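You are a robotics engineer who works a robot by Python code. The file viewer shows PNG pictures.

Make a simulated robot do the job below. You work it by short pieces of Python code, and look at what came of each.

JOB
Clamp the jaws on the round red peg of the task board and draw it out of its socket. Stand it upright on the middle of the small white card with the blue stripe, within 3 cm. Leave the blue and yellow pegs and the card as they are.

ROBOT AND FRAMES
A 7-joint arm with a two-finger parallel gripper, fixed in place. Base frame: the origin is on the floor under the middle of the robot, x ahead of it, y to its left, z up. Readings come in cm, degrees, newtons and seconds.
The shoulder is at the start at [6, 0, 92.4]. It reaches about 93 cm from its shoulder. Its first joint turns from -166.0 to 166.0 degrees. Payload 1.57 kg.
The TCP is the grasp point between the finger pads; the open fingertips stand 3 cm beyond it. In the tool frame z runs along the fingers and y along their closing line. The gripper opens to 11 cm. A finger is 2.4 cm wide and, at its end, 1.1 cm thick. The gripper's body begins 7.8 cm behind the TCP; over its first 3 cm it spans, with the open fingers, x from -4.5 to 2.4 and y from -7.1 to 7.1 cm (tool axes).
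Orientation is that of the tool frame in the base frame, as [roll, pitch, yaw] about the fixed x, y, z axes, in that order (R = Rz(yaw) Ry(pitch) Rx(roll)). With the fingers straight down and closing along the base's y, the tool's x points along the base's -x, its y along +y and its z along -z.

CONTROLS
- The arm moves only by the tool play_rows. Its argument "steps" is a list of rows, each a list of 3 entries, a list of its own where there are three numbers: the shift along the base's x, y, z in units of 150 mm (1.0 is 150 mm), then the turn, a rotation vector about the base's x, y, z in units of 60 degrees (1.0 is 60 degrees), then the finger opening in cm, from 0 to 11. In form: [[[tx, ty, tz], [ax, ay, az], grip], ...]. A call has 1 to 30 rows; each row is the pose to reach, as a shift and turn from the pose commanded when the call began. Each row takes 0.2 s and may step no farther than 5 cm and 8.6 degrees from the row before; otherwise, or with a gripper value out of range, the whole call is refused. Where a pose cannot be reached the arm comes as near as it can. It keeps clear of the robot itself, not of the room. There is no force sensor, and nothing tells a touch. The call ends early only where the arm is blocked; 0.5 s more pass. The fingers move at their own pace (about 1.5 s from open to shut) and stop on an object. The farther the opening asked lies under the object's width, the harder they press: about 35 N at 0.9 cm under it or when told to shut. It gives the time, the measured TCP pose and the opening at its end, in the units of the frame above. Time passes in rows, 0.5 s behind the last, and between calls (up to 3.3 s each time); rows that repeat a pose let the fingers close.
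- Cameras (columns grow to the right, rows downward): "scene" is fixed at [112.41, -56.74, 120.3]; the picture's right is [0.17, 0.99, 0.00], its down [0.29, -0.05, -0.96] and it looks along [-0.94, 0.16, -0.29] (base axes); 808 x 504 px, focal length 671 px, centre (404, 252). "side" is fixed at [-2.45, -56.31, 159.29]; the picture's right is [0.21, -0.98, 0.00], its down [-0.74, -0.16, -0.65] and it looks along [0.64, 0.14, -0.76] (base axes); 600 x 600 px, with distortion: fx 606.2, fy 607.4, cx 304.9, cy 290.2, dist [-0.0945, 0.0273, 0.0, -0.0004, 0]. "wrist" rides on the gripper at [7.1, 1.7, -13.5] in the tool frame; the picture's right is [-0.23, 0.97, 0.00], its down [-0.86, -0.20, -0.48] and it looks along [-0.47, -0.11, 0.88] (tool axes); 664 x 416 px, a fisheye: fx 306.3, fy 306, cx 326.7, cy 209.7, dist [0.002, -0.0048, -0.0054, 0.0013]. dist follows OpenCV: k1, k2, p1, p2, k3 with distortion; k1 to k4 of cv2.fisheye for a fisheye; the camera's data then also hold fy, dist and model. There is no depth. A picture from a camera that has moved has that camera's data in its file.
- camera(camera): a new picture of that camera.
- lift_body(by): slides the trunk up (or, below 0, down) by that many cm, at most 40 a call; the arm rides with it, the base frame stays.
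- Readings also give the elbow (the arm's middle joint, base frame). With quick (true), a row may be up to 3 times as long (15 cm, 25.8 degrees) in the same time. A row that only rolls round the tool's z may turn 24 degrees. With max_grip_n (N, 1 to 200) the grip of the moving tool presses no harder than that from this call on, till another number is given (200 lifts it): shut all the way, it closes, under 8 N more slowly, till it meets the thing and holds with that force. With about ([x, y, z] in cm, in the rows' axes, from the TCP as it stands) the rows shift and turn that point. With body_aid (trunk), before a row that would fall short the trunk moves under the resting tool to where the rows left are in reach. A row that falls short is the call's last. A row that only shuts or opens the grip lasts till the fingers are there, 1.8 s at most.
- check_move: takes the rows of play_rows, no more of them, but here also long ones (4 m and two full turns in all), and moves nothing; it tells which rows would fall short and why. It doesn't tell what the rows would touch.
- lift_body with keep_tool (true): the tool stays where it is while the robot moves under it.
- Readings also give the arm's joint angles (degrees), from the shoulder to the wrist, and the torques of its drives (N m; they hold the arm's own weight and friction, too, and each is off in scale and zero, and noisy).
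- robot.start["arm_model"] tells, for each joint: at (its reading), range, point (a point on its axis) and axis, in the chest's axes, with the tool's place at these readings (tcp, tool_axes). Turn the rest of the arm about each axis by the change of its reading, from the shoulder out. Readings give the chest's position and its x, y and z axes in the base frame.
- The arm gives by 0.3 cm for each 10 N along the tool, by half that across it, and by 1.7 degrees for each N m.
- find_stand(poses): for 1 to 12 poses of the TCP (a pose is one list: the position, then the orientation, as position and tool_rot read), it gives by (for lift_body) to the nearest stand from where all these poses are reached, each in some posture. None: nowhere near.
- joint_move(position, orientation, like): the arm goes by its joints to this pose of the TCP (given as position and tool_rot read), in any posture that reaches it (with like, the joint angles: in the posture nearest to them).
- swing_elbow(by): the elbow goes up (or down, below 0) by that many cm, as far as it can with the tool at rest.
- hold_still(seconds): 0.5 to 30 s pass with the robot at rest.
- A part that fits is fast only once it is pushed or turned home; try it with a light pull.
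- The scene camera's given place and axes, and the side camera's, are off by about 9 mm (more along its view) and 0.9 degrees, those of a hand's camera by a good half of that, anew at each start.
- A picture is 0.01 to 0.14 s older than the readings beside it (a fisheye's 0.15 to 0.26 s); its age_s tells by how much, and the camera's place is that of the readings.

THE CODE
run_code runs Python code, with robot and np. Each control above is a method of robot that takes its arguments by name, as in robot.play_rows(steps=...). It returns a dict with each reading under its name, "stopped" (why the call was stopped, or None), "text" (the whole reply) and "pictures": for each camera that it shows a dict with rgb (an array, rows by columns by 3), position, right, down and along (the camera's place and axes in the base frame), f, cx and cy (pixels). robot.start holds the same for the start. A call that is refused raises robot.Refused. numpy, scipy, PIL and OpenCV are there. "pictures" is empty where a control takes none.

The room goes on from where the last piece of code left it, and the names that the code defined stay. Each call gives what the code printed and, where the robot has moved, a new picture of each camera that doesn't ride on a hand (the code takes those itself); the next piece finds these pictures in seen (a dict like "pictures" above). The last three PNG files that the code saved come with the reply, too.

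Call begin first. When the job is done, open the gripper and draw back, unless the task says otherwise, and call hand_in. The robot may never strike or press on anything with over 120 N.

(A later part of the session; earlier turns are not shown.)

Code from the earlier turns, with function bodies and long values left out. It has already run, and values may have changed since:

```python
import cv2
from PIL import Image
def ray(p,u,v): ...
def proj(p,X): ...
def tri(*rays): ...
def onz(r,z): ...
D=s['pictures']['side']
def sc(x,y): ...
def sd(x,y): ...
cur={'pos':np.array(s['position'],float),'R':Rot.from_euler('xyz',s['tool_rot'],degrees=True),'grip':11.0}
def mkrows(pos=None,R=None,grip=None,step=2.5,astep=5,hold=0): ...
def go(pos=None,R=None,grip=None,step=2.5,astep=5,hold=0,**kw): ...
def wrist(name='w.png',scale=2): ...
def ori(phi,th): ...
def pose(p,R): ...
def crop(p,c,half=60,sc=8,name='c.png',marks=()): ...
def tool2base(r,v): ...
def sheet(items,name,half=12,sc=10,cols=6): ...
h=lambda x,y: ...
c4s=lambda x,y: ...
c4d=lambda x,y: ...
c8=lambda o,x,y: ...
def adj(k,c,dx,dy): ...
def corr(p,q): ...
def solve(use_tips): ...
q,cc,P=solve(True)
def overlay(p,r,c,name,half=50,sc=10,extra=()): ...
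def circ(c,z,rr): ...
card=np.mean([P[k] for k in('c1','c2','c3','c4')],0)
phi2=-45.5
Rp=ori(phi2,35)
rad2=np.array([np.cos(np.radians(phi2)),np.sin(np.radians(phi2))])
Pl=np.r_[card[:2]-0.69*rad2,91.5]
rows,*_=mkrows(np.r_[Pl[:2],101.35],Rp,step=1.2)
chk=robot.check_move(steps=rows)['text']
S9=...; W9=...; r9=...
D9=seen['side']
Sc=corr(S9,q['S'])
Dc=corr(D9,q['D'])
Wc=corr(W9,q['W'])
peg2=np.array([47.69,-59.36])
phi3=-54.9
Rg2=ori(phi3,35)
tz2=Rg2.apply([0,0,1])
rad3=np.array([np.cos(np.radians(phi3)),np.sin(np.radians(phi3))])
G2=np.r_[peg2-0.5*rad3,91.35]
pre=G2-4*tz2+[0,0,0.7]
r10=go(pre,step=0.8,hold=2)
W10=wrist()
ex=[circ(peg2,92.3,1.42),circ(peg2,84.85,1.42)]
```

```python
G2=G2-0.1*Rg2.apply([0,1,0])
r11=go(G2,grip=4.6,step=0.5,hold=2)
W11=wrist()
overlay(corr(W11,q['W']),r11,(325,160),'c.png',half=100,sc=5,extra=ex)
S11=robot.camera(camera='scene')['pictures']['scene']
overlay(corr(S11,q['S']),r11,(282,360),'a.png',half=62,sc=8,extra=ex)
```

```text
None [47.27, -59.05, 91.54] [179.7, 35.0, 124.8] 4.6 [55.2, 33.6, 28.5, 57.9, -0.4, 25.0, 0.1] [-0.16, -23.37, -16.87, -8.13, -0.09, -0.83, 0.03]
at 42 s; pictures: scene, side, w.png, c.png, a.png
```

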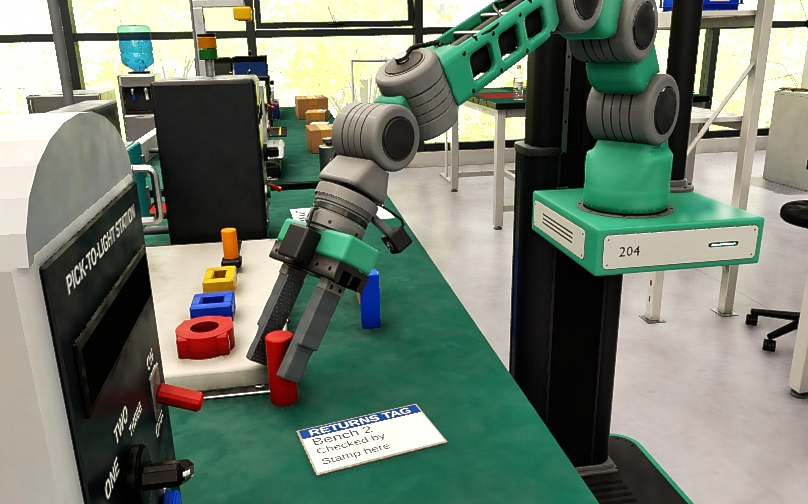

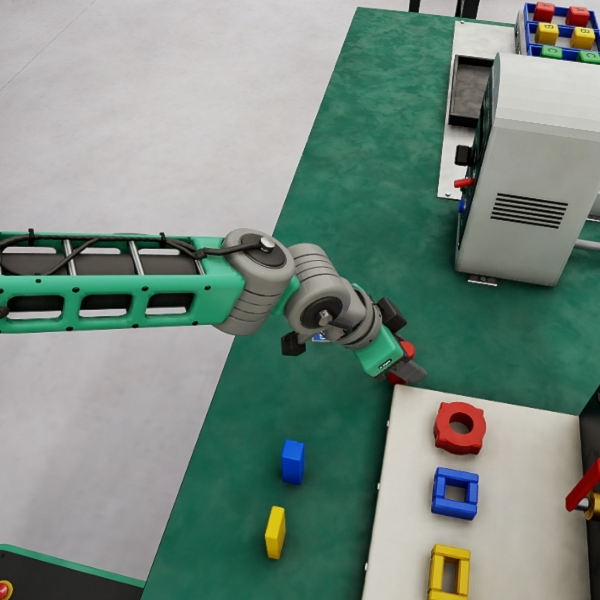

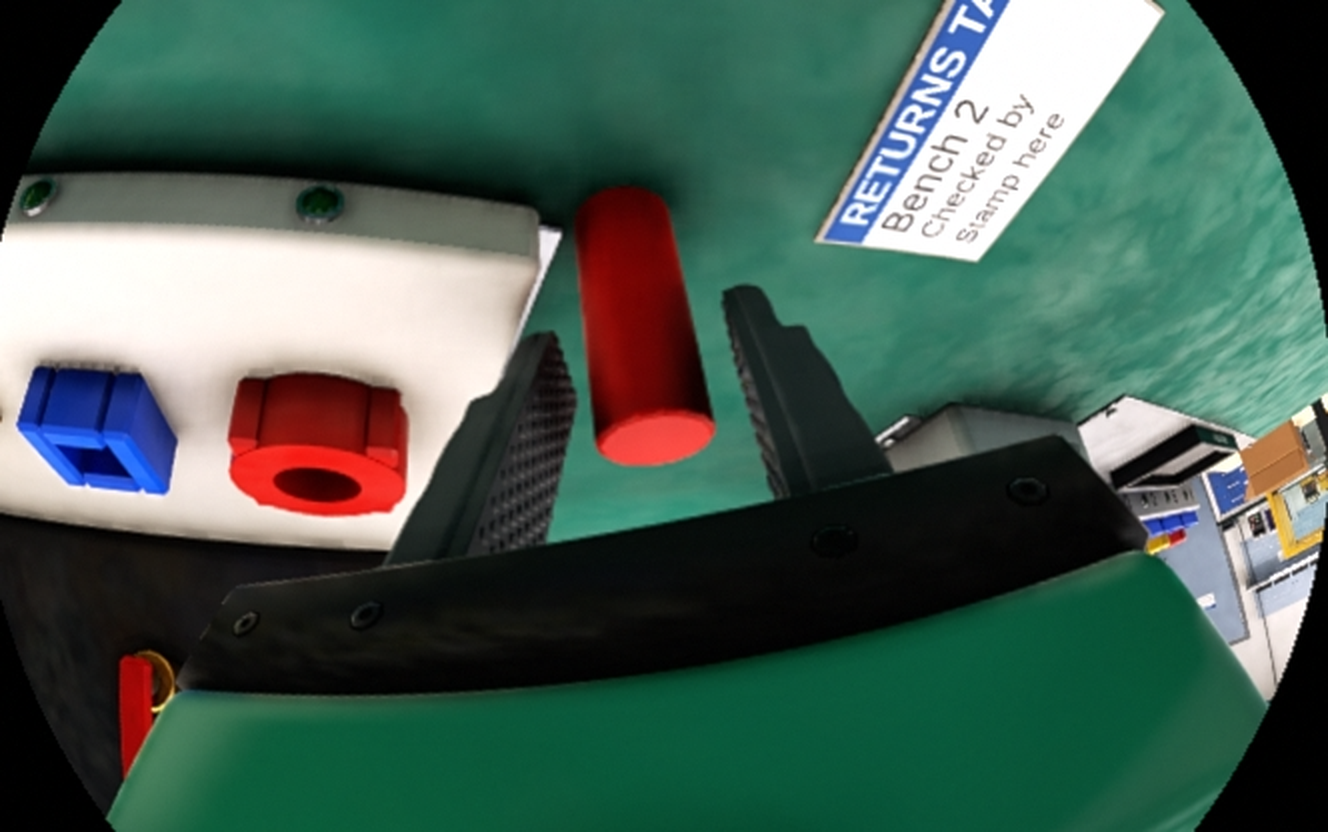

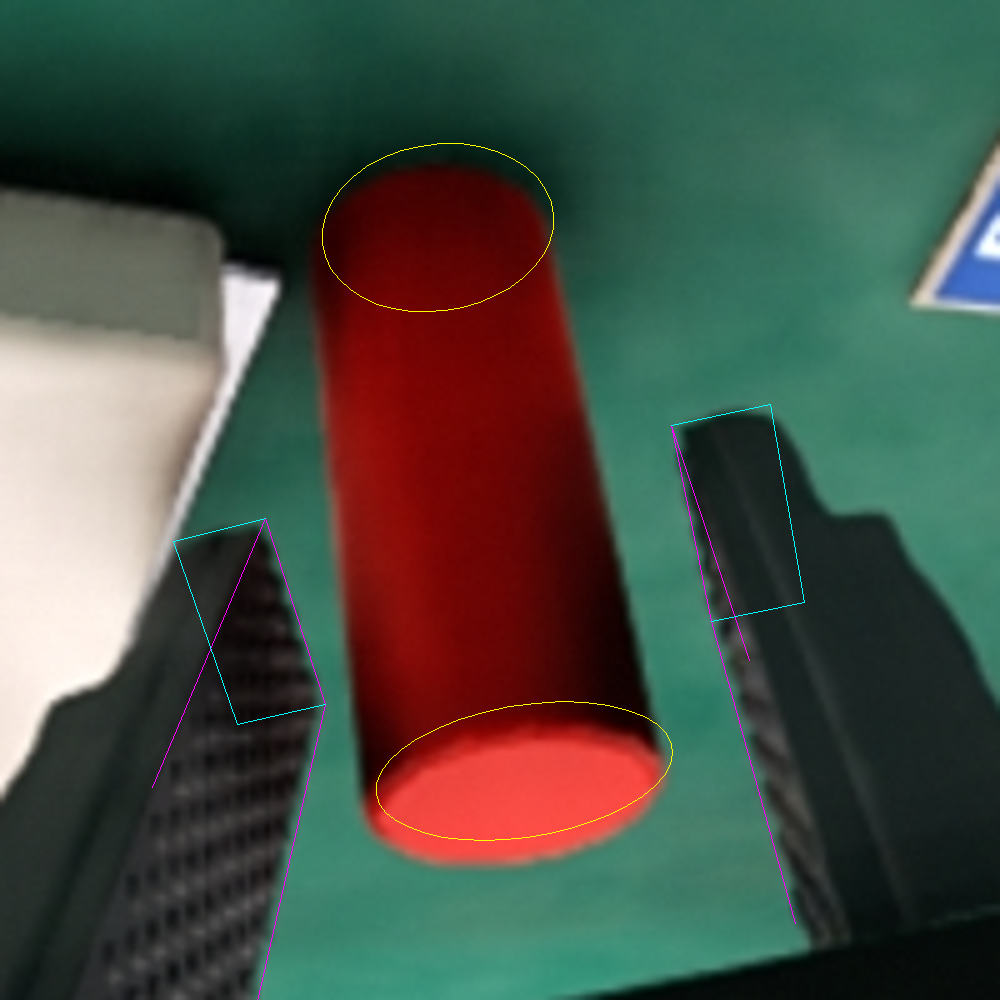

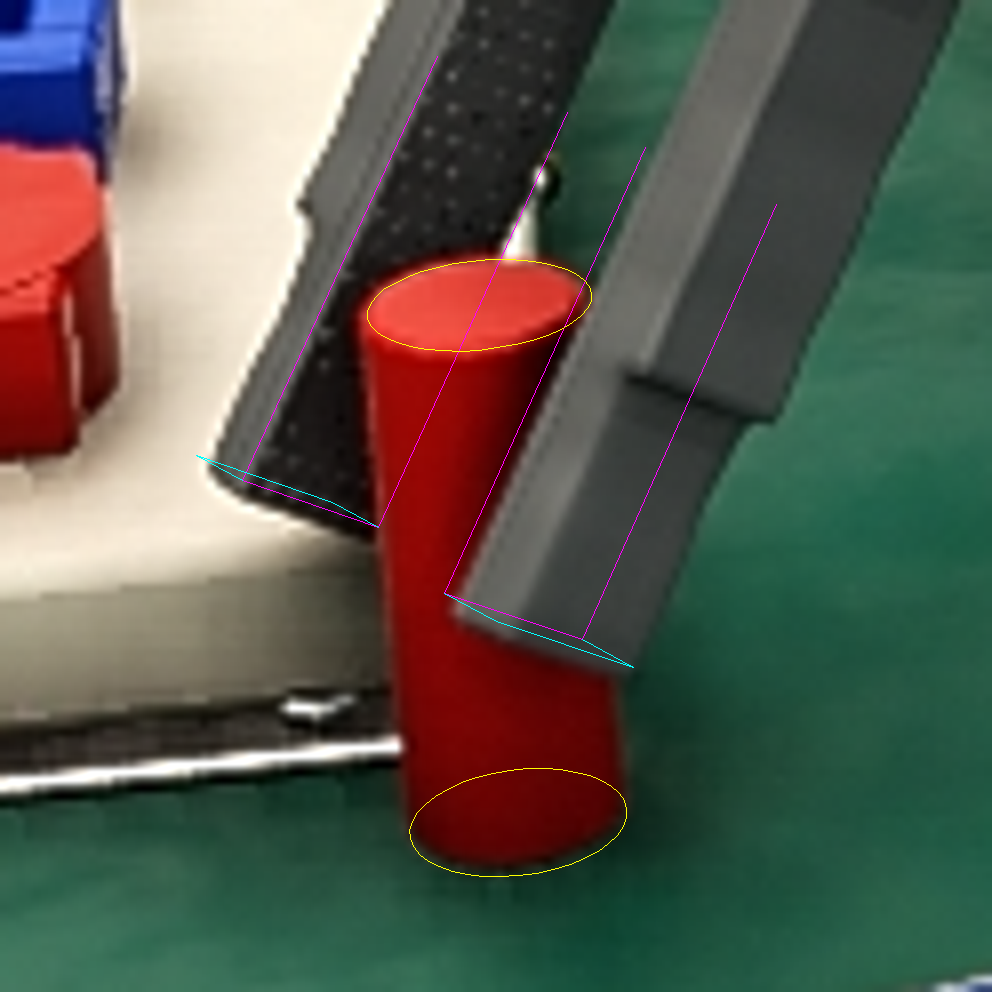

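```python
go(grip=3.2,hold=1)
r12=go(grip=0,hold=5)
r13=go(G2+[0,0,1.0],step=0.25,hold=2)
W13=wrist()
S13=robot.camera(camera='scene')['pictures']['scene']
ex=[circ(peg2,93.3,1.42),circ(peg2,85.85,1.42)]
overlay(corr(S13,q['S']),r13,(282,360),'a.png',half=62,sc=8,extra=ex)
```

```text
None [47.28, -59.05, 91.52] [179.7, 35.0, 124.8] 3.21 [55.2, 33.6, 28.5, 57.9, -0.4, 25.0, 0.1] [-0.68, -22.78, -17.62, -8.6, -0.02, -0.71, 0.02]
None [47.27, -59.06, 91.51] [179.7, 35.0, 124.8] 2.77 [55.2, 33.6, 28.5, 57.9, -0.3, 25.0, 0.1] [-0.32, -22.25, -17.64, -8.41, -0.09, -0.76, 0.01]
None [47.41, -59.09, 92.4] [179.7, 35.0, 124.8] 2.81 [55.1, 33.1, 28.0, 57.8, -0.3, 26.1, 0.2] [-0.19, -22.86, -17.7, -8.65, -0.06, -0.83, 0.04]
at 46 s; pictures: scene, side, w.png, a.png
```

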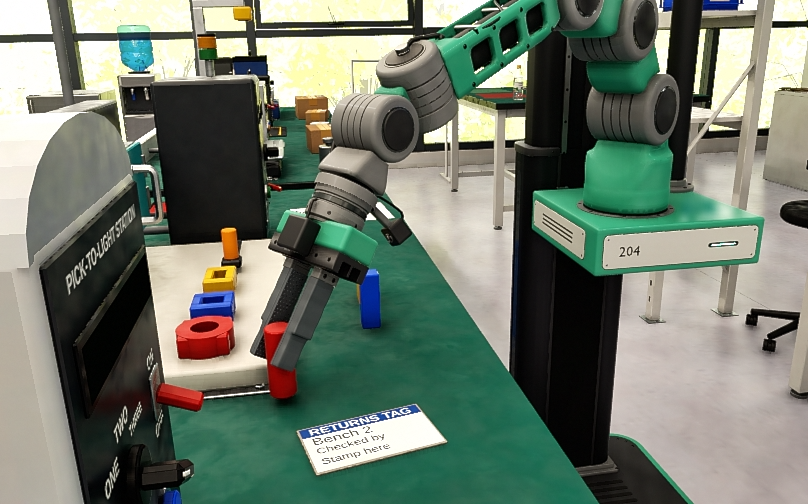

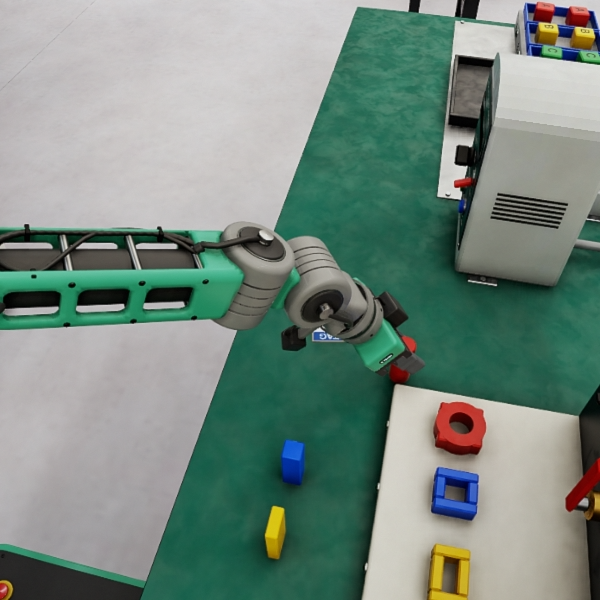

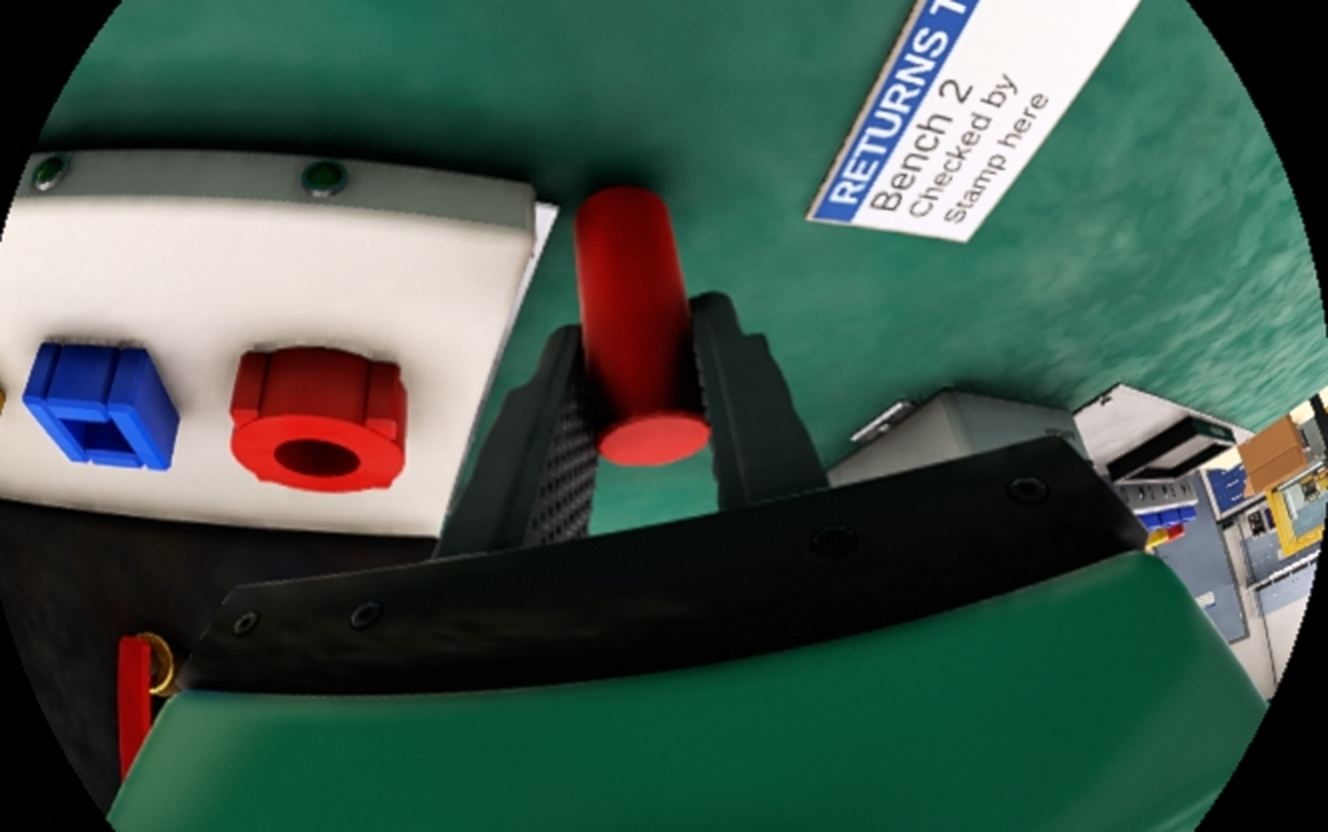

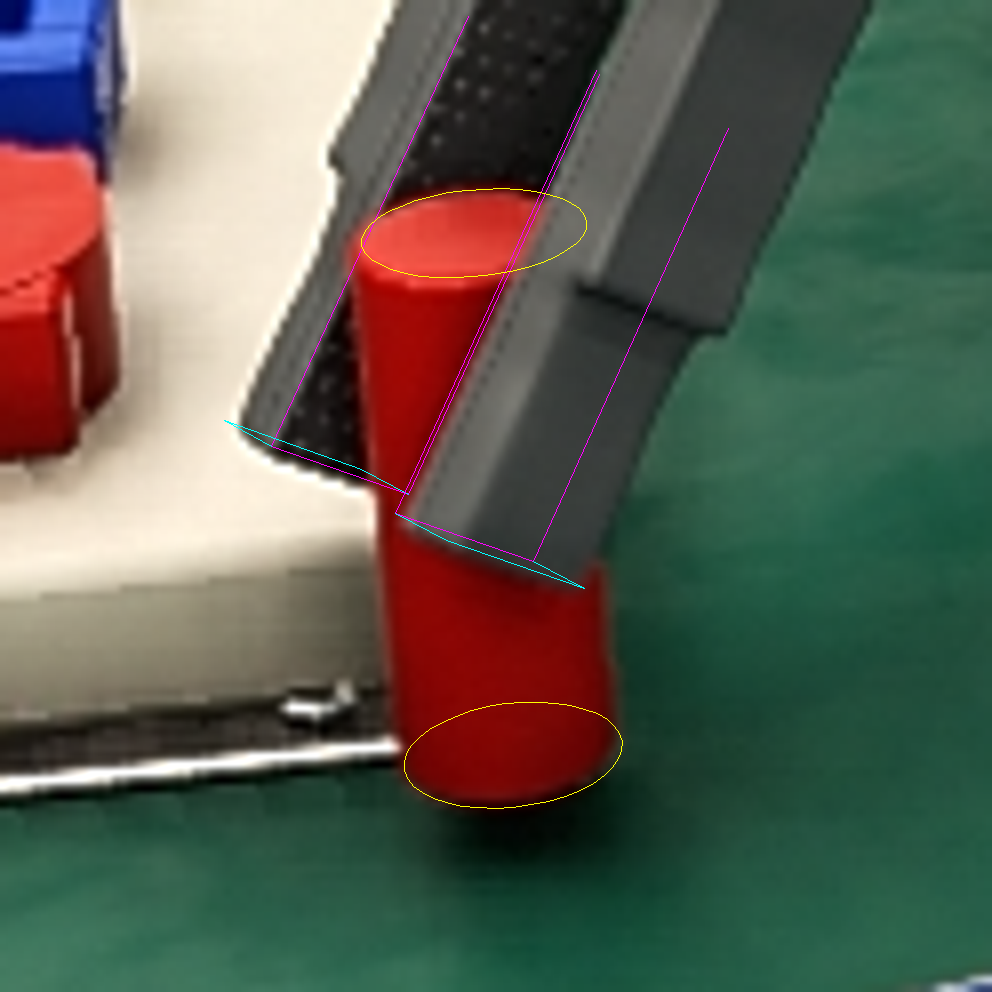

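```python
Pl2=np.r_[card[:2]-0.55*rad2,91.35]
A=G2+[0,0,1.3];B=Pl2+[0,0,1.3]
go(A,step=0.3)
for t in (0.5,1.0):
    r14=go(A+(B-A)*t,ori(phi3+(phi2-phi3)*t,35),step=0.5,hold=1)
    if r14['finger_gap']<2.5: print('LOST');break
W14=wrist()
S14=robot.camera(camera='scene')['pictures']['scene']
ex=[circ(card,92.3+1.3,1.42),circ(card,84.85+1.3,1.42),circ(card,85,1.42),[P[k] for k in('c1','c2','c3','c4','c1')]]
overlay(corr(S14,q['S']),r14,(370,400),'a.png',half=84,sc=6,extra=ex)
```

```text
None [47.44, -59.19, 92.7] [179.7, 35.0, 124.8] 2.81 [55.1, 32.9, 27.9, 57.8, -0.3, 26.3, 0.2] [0.0, -23.41, -18.21, -8.93, -0.09, -0.75, 0.02]
None [51.68, -54.92, 92.88] [179.9, 34.8, 129.6] 2.81 [50.3, 31.1, 28.6, 59.6, -0.1, 25.6, 0.1] [0.23, -22.85, -17.84, -8.94, -0.11, -0.72, 0.01]
None [56.13, -51.04, 92.68] [-179.9, 34.8, 134.3] 2.77 [45.4, 31.3, 28.5, 59.6, 0.3, 25.8, 0.1] [0.17, -22.72, -17.64, -8.53, -0.11, -0.79, 0.03]
at 52 s; pictures: scene, side, w.png, a.png
```

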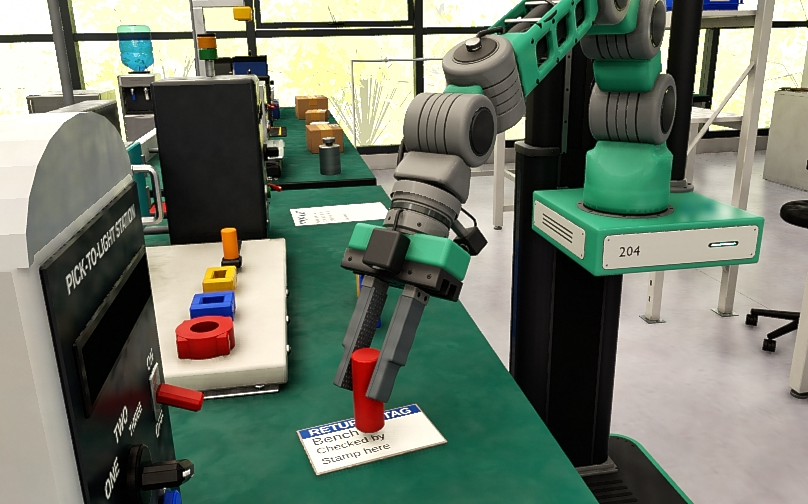

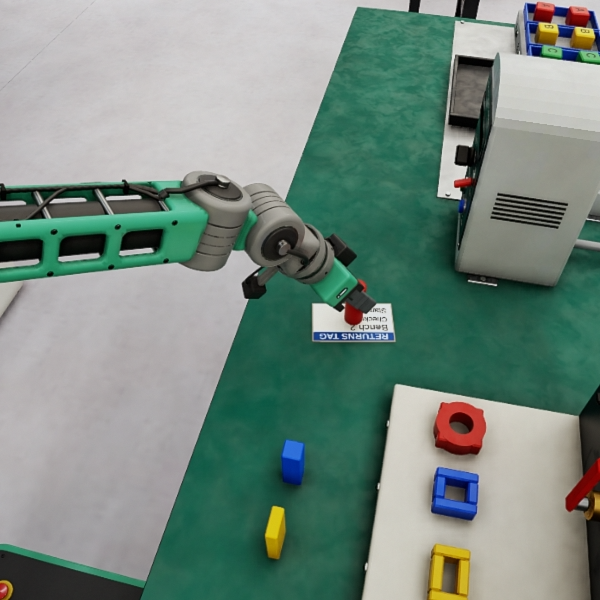

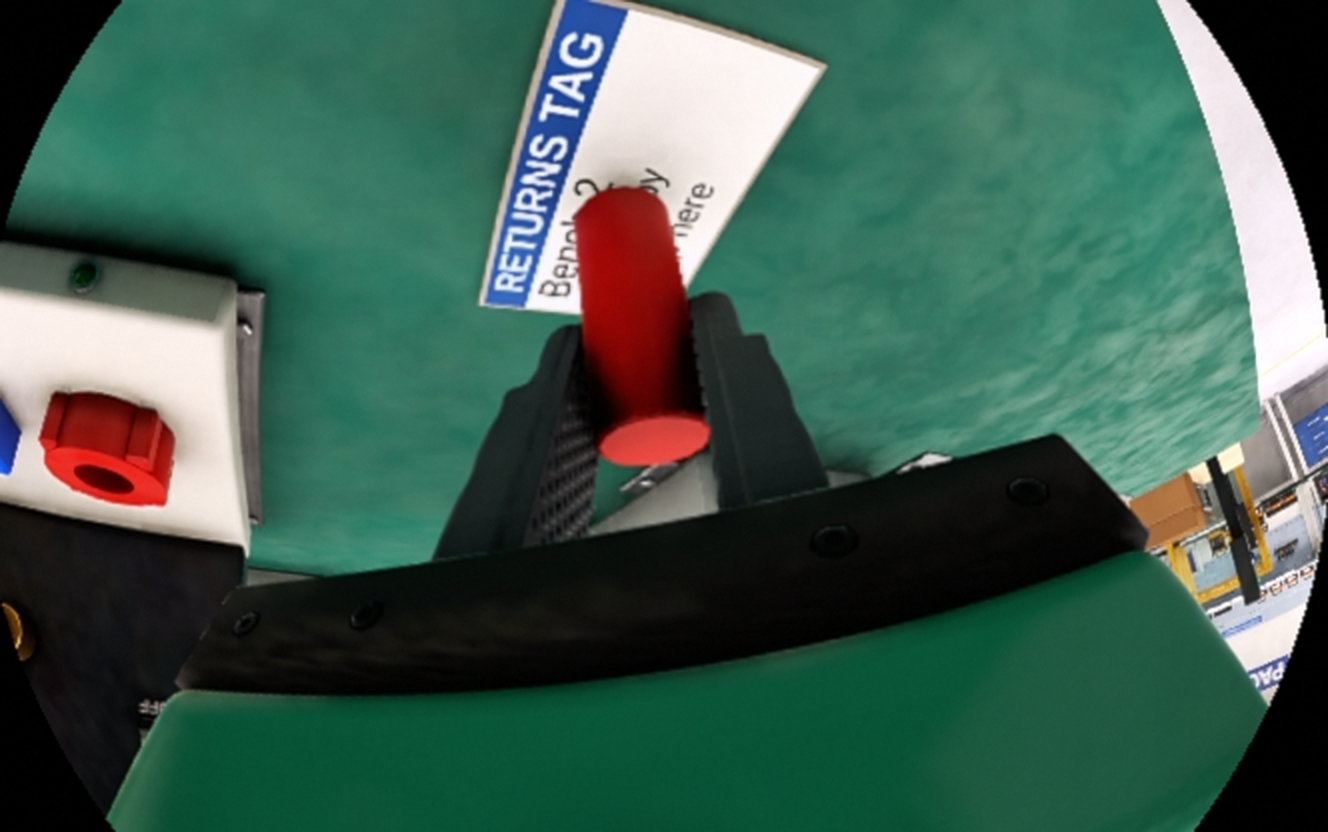

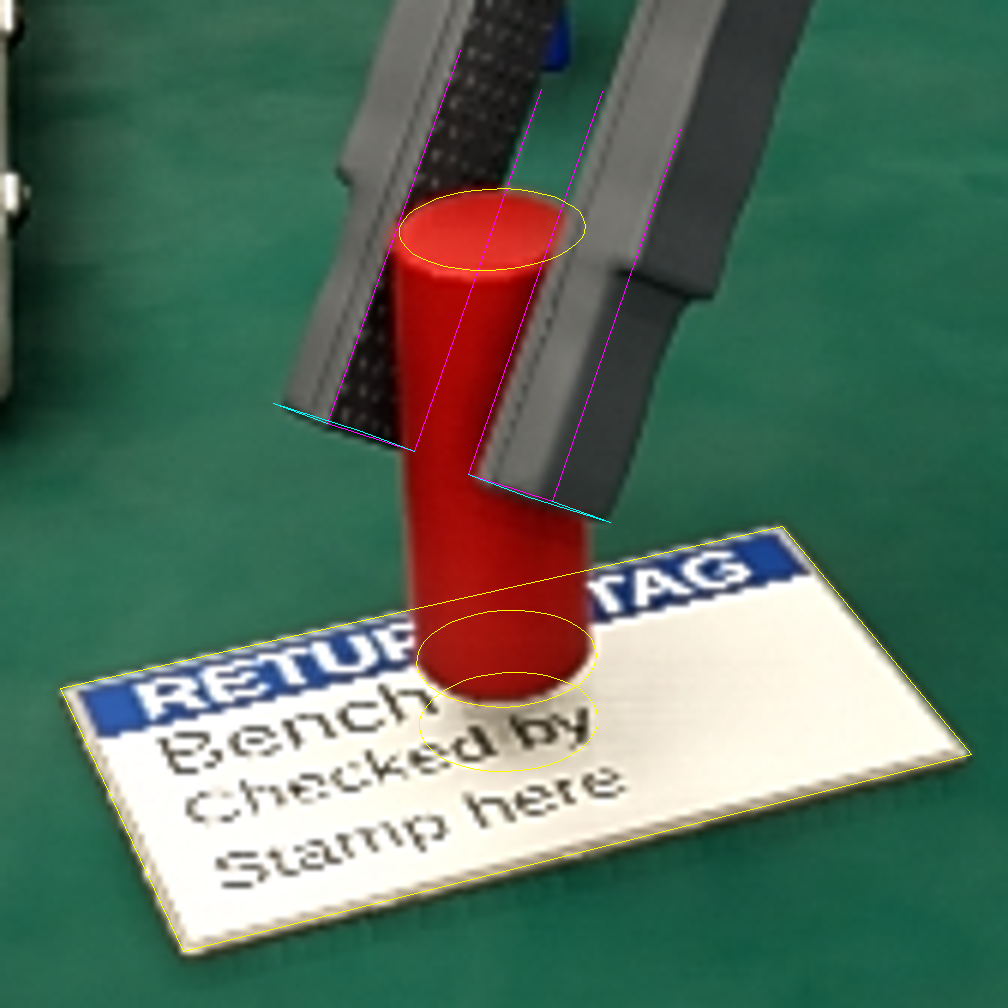

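```python
go(Pl2+[0,0,0.5],step=0.2,hold=1)
crop(robot.camera(camera='scene')['pictures']['scene'],(370,425),half=40,sc=12,name='b.png')
r15=go(Pl2+[0,0,0.12],step=0.1,hold=2)
W15=wrist()
S15=robot.camera(camera='scene')['pictures']['scene']
crop(S15,(370,425),half=40,sc=12,name='a.png')
```

```text
None [56.1, -50.86, 91.8] [-179.9, 34.8, 134.3] 2.77 [45.3, 31.9, 28.8, 59.5, 0.3, 24.9, 0.2] [-0.15, -22.27, -17.74, -8.81, -0.07, -0.84, 0.0]
b.png origin 330 385 scale 12
None [56.11, -50.97, 91.66] [-179.9, 34.8, 134.3] 2.77 [45.3, 32.1, 28.9, 59.4, 0.3, 24.7, 0.2] [-0.22, -22.25, -16.61, -7.87, -0.09, -0.69, 0.08]
a.png origin 330 385 scale 12
at 54 s; pictures: scene, side, b.png, w.png, a.png
```

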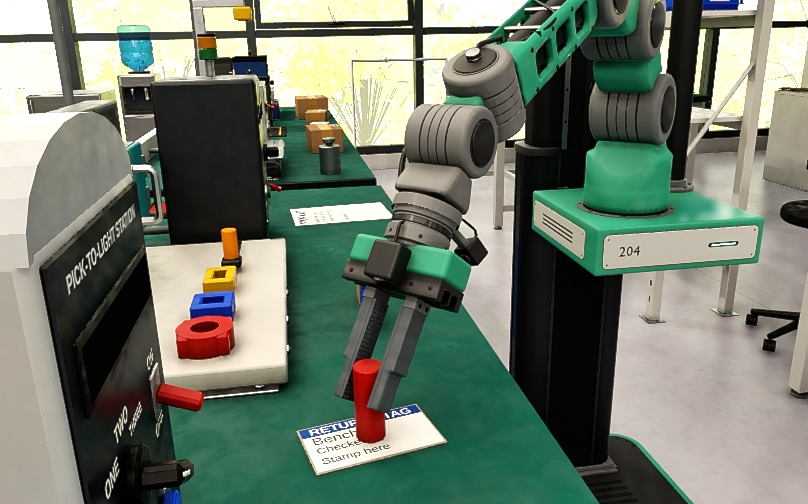

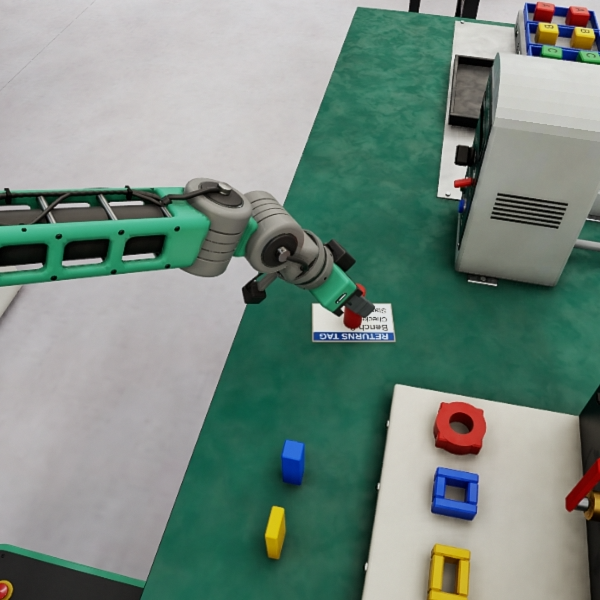

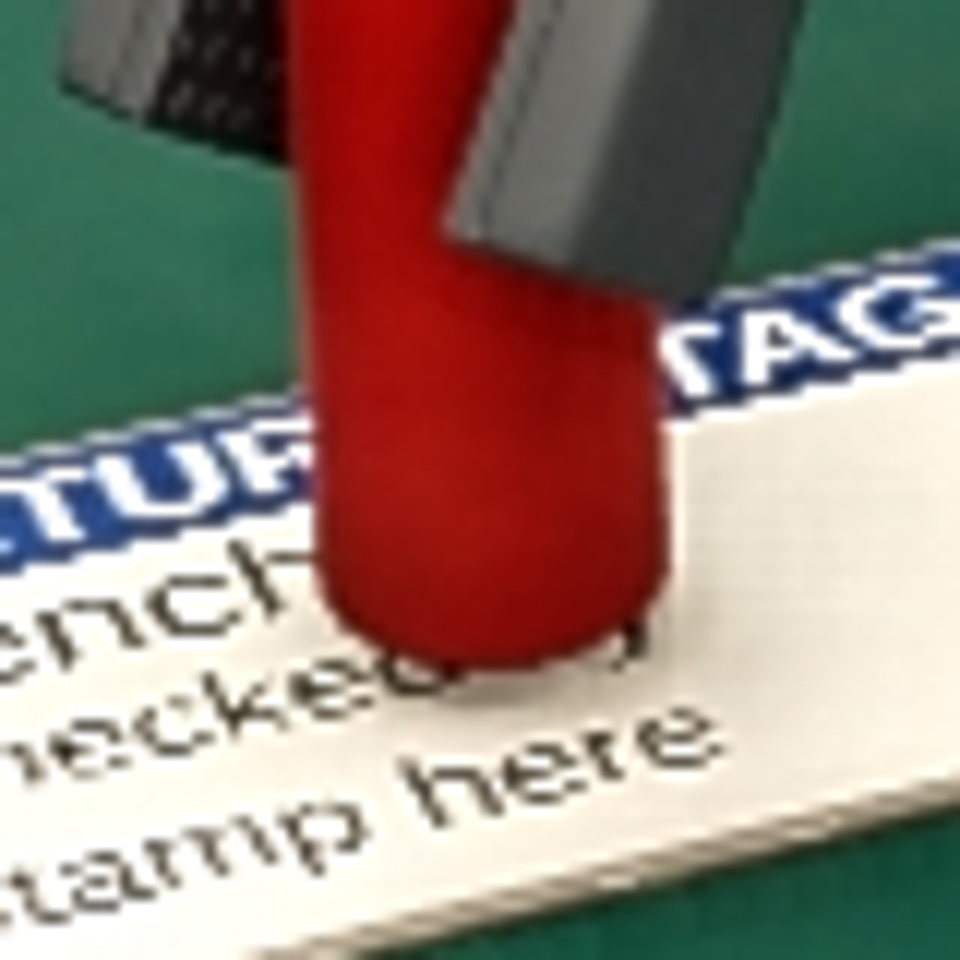

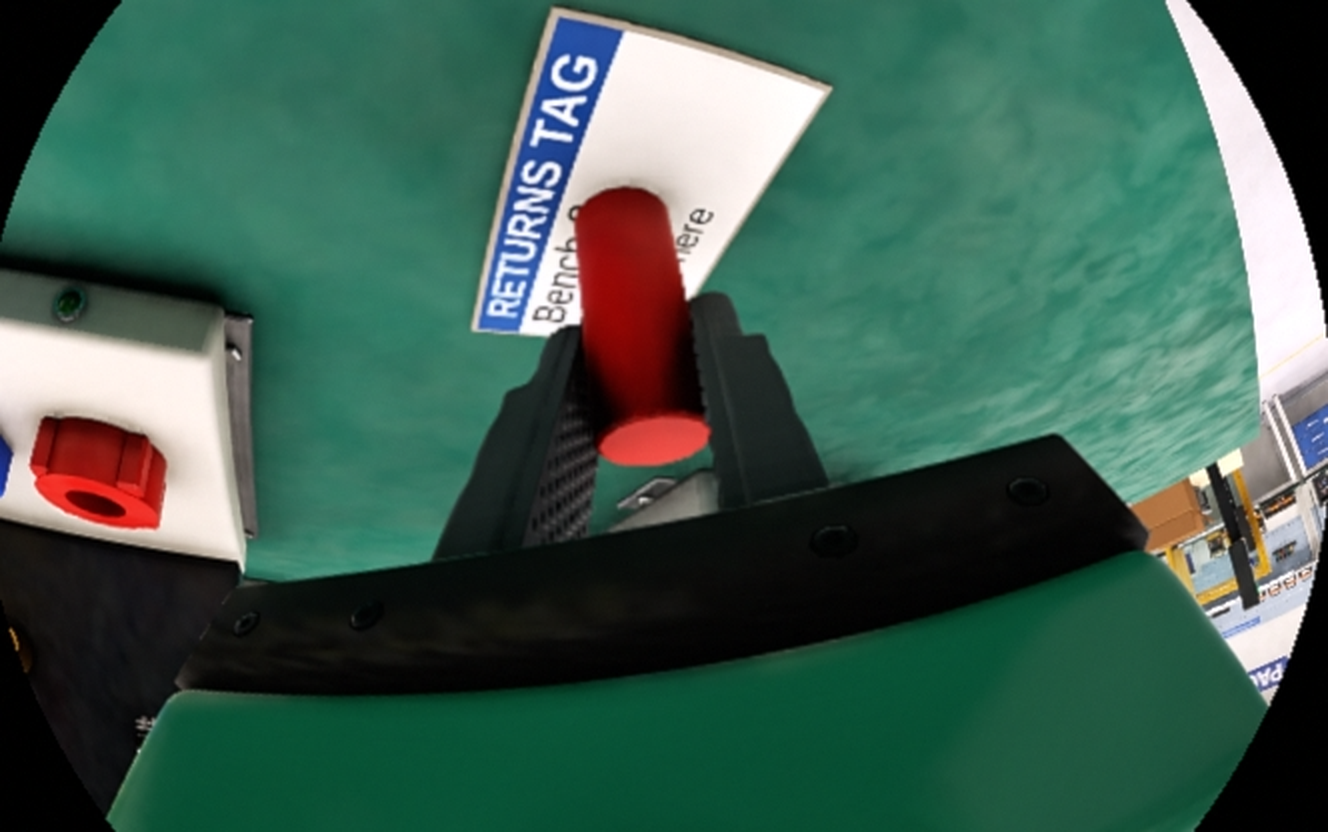

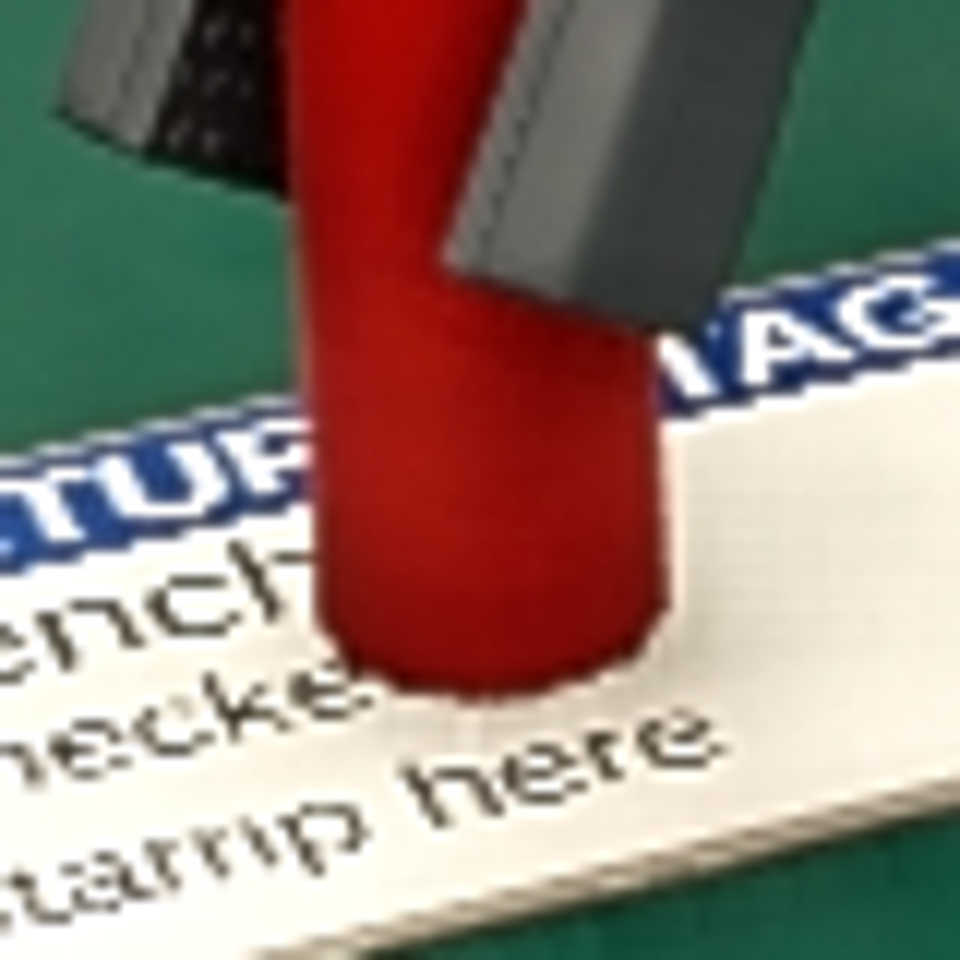

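```python
go(grip=3.4,hold=3)
r16=go(grip=7,hold=3)
W16=wrist()
```

```text
None [56.06, -50.9, 91.48] [-179.9, 34.8, 134.3] 3.4 [45.3, 32.1, 29.0, 59.5, 0.3, 24.5, 0.2] [-0.38, -22.23, -17.73, -8.58, -0.01, -0.62, -0.02]
None [56.06, -50.91, 91.47] [-179.9, 34.8, 134.3] 6.96 [45.3, 32.1, 29.0, 59.5, 0.3, 24.5, 0.2] [-0.3, -22.39, -17.6, -8.76, -0.06, -0.73, 0.03]
at 57 s; pictures: scene, side, w.png
```

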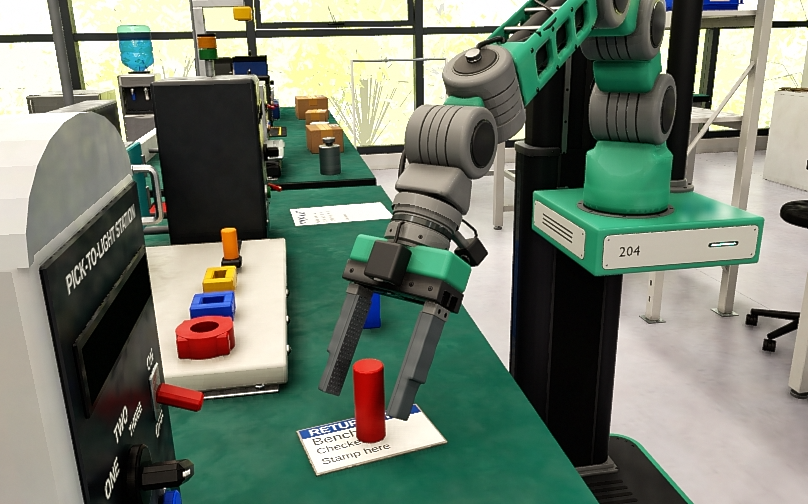

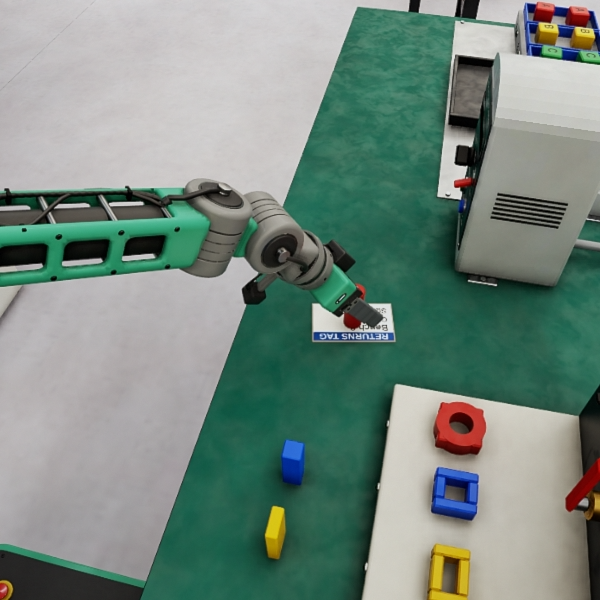

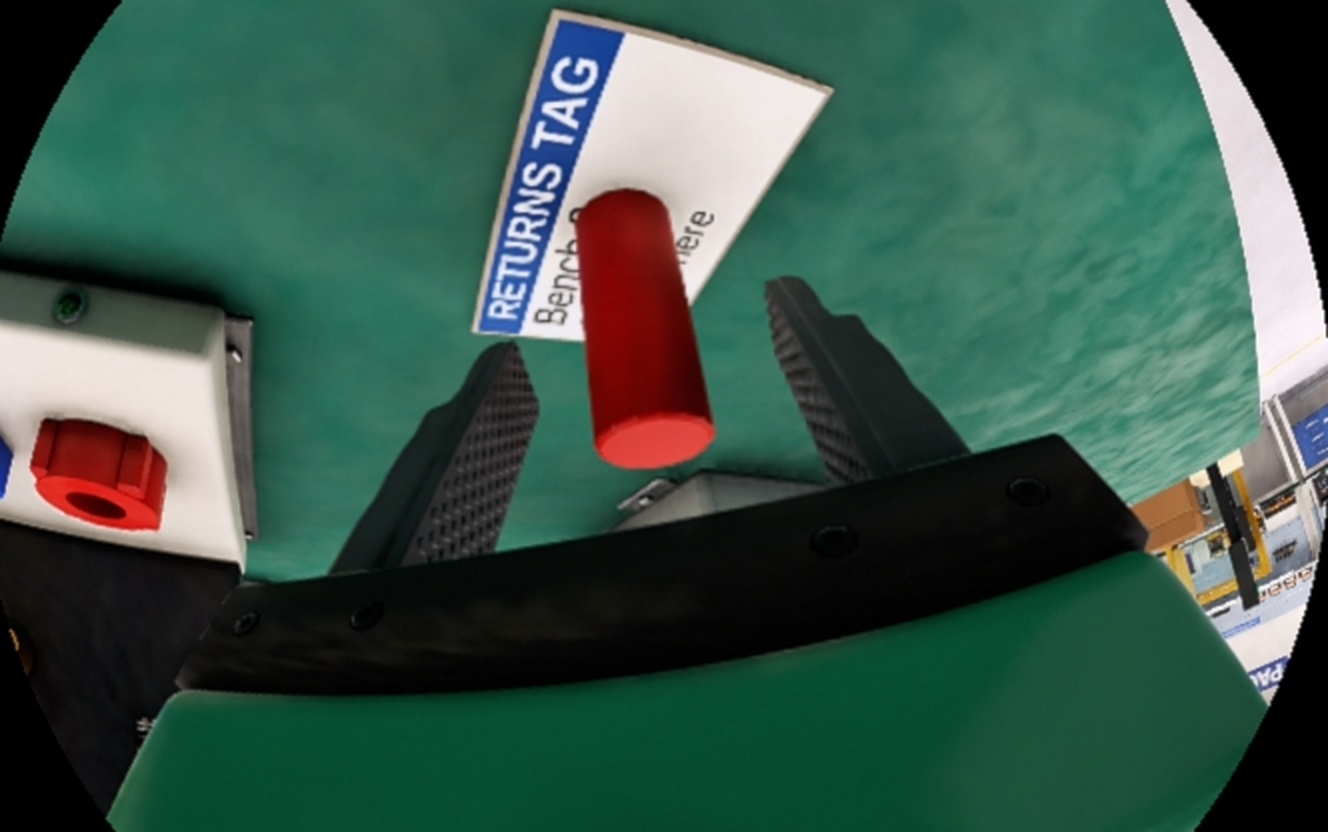

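```python
tz3=Rp.apply([0,0,1])
go(cur['pos']-7*tz3,step=0.8)
go([46,-38,112],ori(-43,35),grip=11,step=1.5)
robot.hold_still(seconds=2)
Wf=wrist()
Sf=robot.camera(camera='scene')['pictures']['scene'];Df=robot.camera(camera='side')['pictures']['side']
ex=[circ(card,92.45,1.42),circ(card,85,1.42),[P[k] for k in('c1','c2','c3','c4','c1')]]
overlay(corr(Sf,q['S']),r16|{'position':[0,0,0]},(370,410),'a.png',half=84,sc=6,extra=ex)
A_=np.hstack([D['rgb'][250:600,250:600],Df['rgb'][250:600,250:600]])
Image.fromarray(A_).resize((1400,700),Image.LANCZOS).save('b.png')
def topc(p,X,half=22):
    c=proj(p,X);x0,y0=int(c[0])-half,int(c[1])-half
    a=p['rgb'][y0:y0+2*half,x0:x0+2*half].astype(int)
    m=(a[...,0]>190)&(a[...,1]<110)&(a[...,1]>25)
    n,l,st,ce=cv2.connectedComponentsWithStats(m.astype(np.uint8));i=1+np.argmax(st[1:,4])
    return ce[i]+[x0,y0]
X=np.r_[card[:2],92.45]
cs=[corr(Sf,q['S']),corr(Df,q['D']),corr(Wf,q['W'])]
T,e=tri(*[ray(c,*topc(c,X)) for c in cs]);print(T,e,'off centre',np.linalg.norm(T[:2]-card[:2]))
```

```text
None [53.36, -47.99, 97.32] [-179.9, 34.8, 134.3] 6.96 [45.3, 18.8, 30.5, 69.6, 0.3, 26.2, 0.2] [0.01, -19.03, -17.53, -8.87, -0.17, -0.63, 0.03]
None [45.91, -38.04, 112.12] [179.9, 34.9, 136.8] 10.99 [43.9, -11.8, 27.7, 90.4, -0.5, 38.7, -0.2] [0.2, -11.9, -14.38, -9.82, -0.19, -0.59, -0.07]
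[ 56.35 -51.23  92.34] [0.05, 0.05, 0.02] off centre 0.04325765347013732
at 65 s; pictures: scene, side, w.png, a.png, b.png
```

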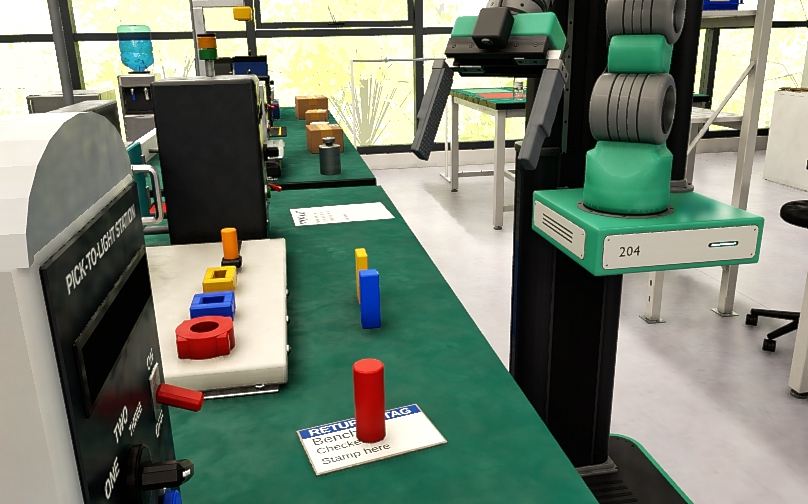

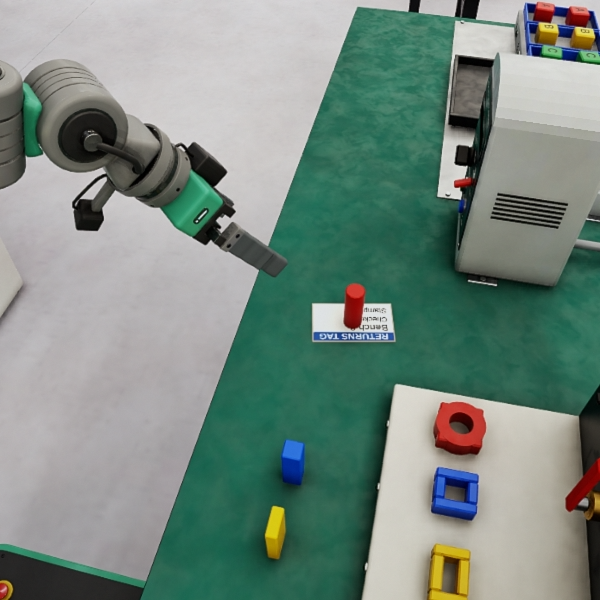

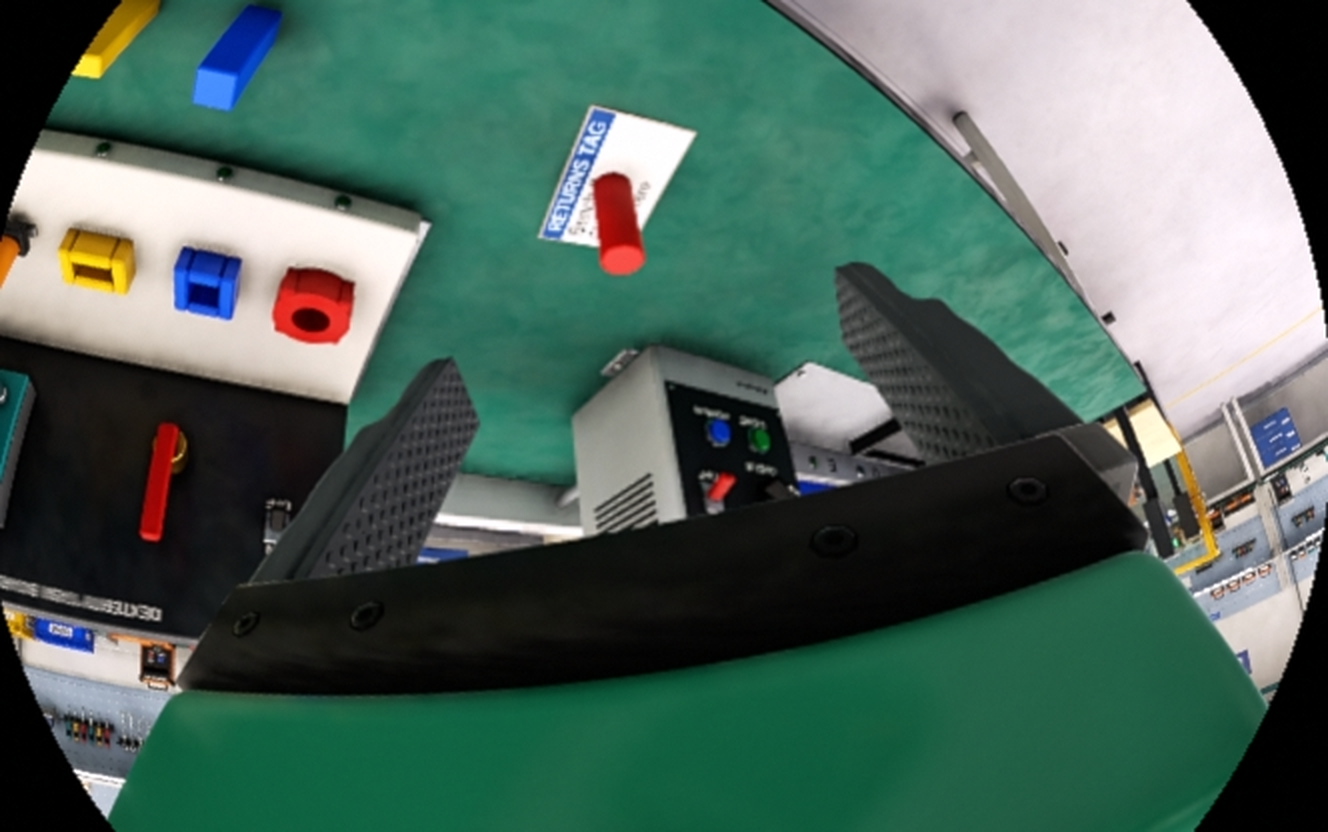

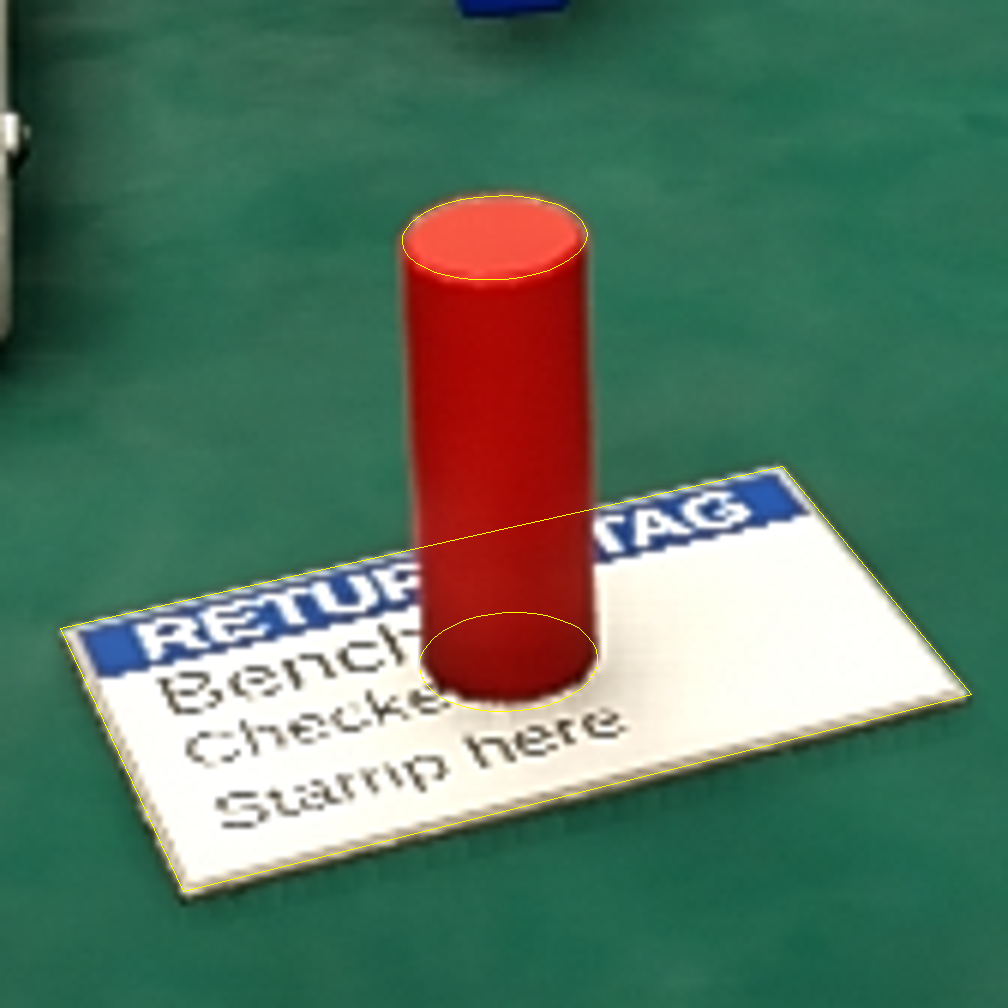

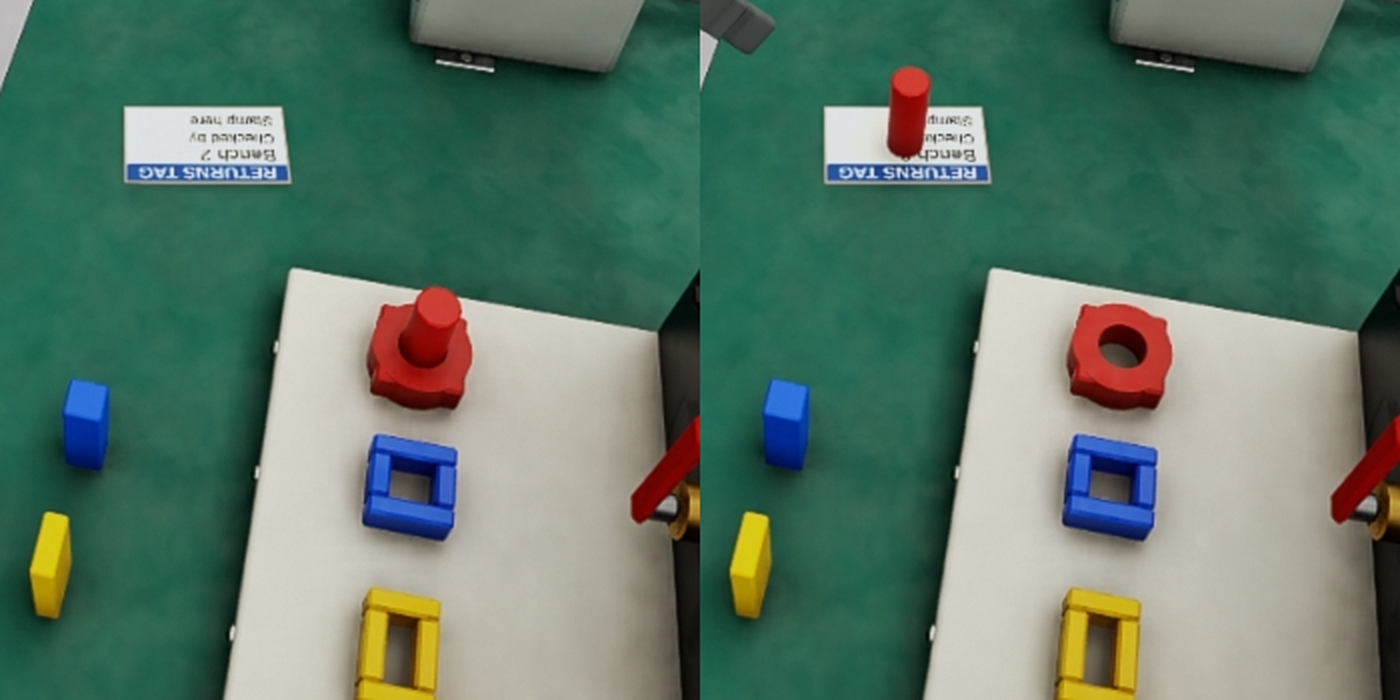

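Request:
hand_in()

```text
Handed in.
```

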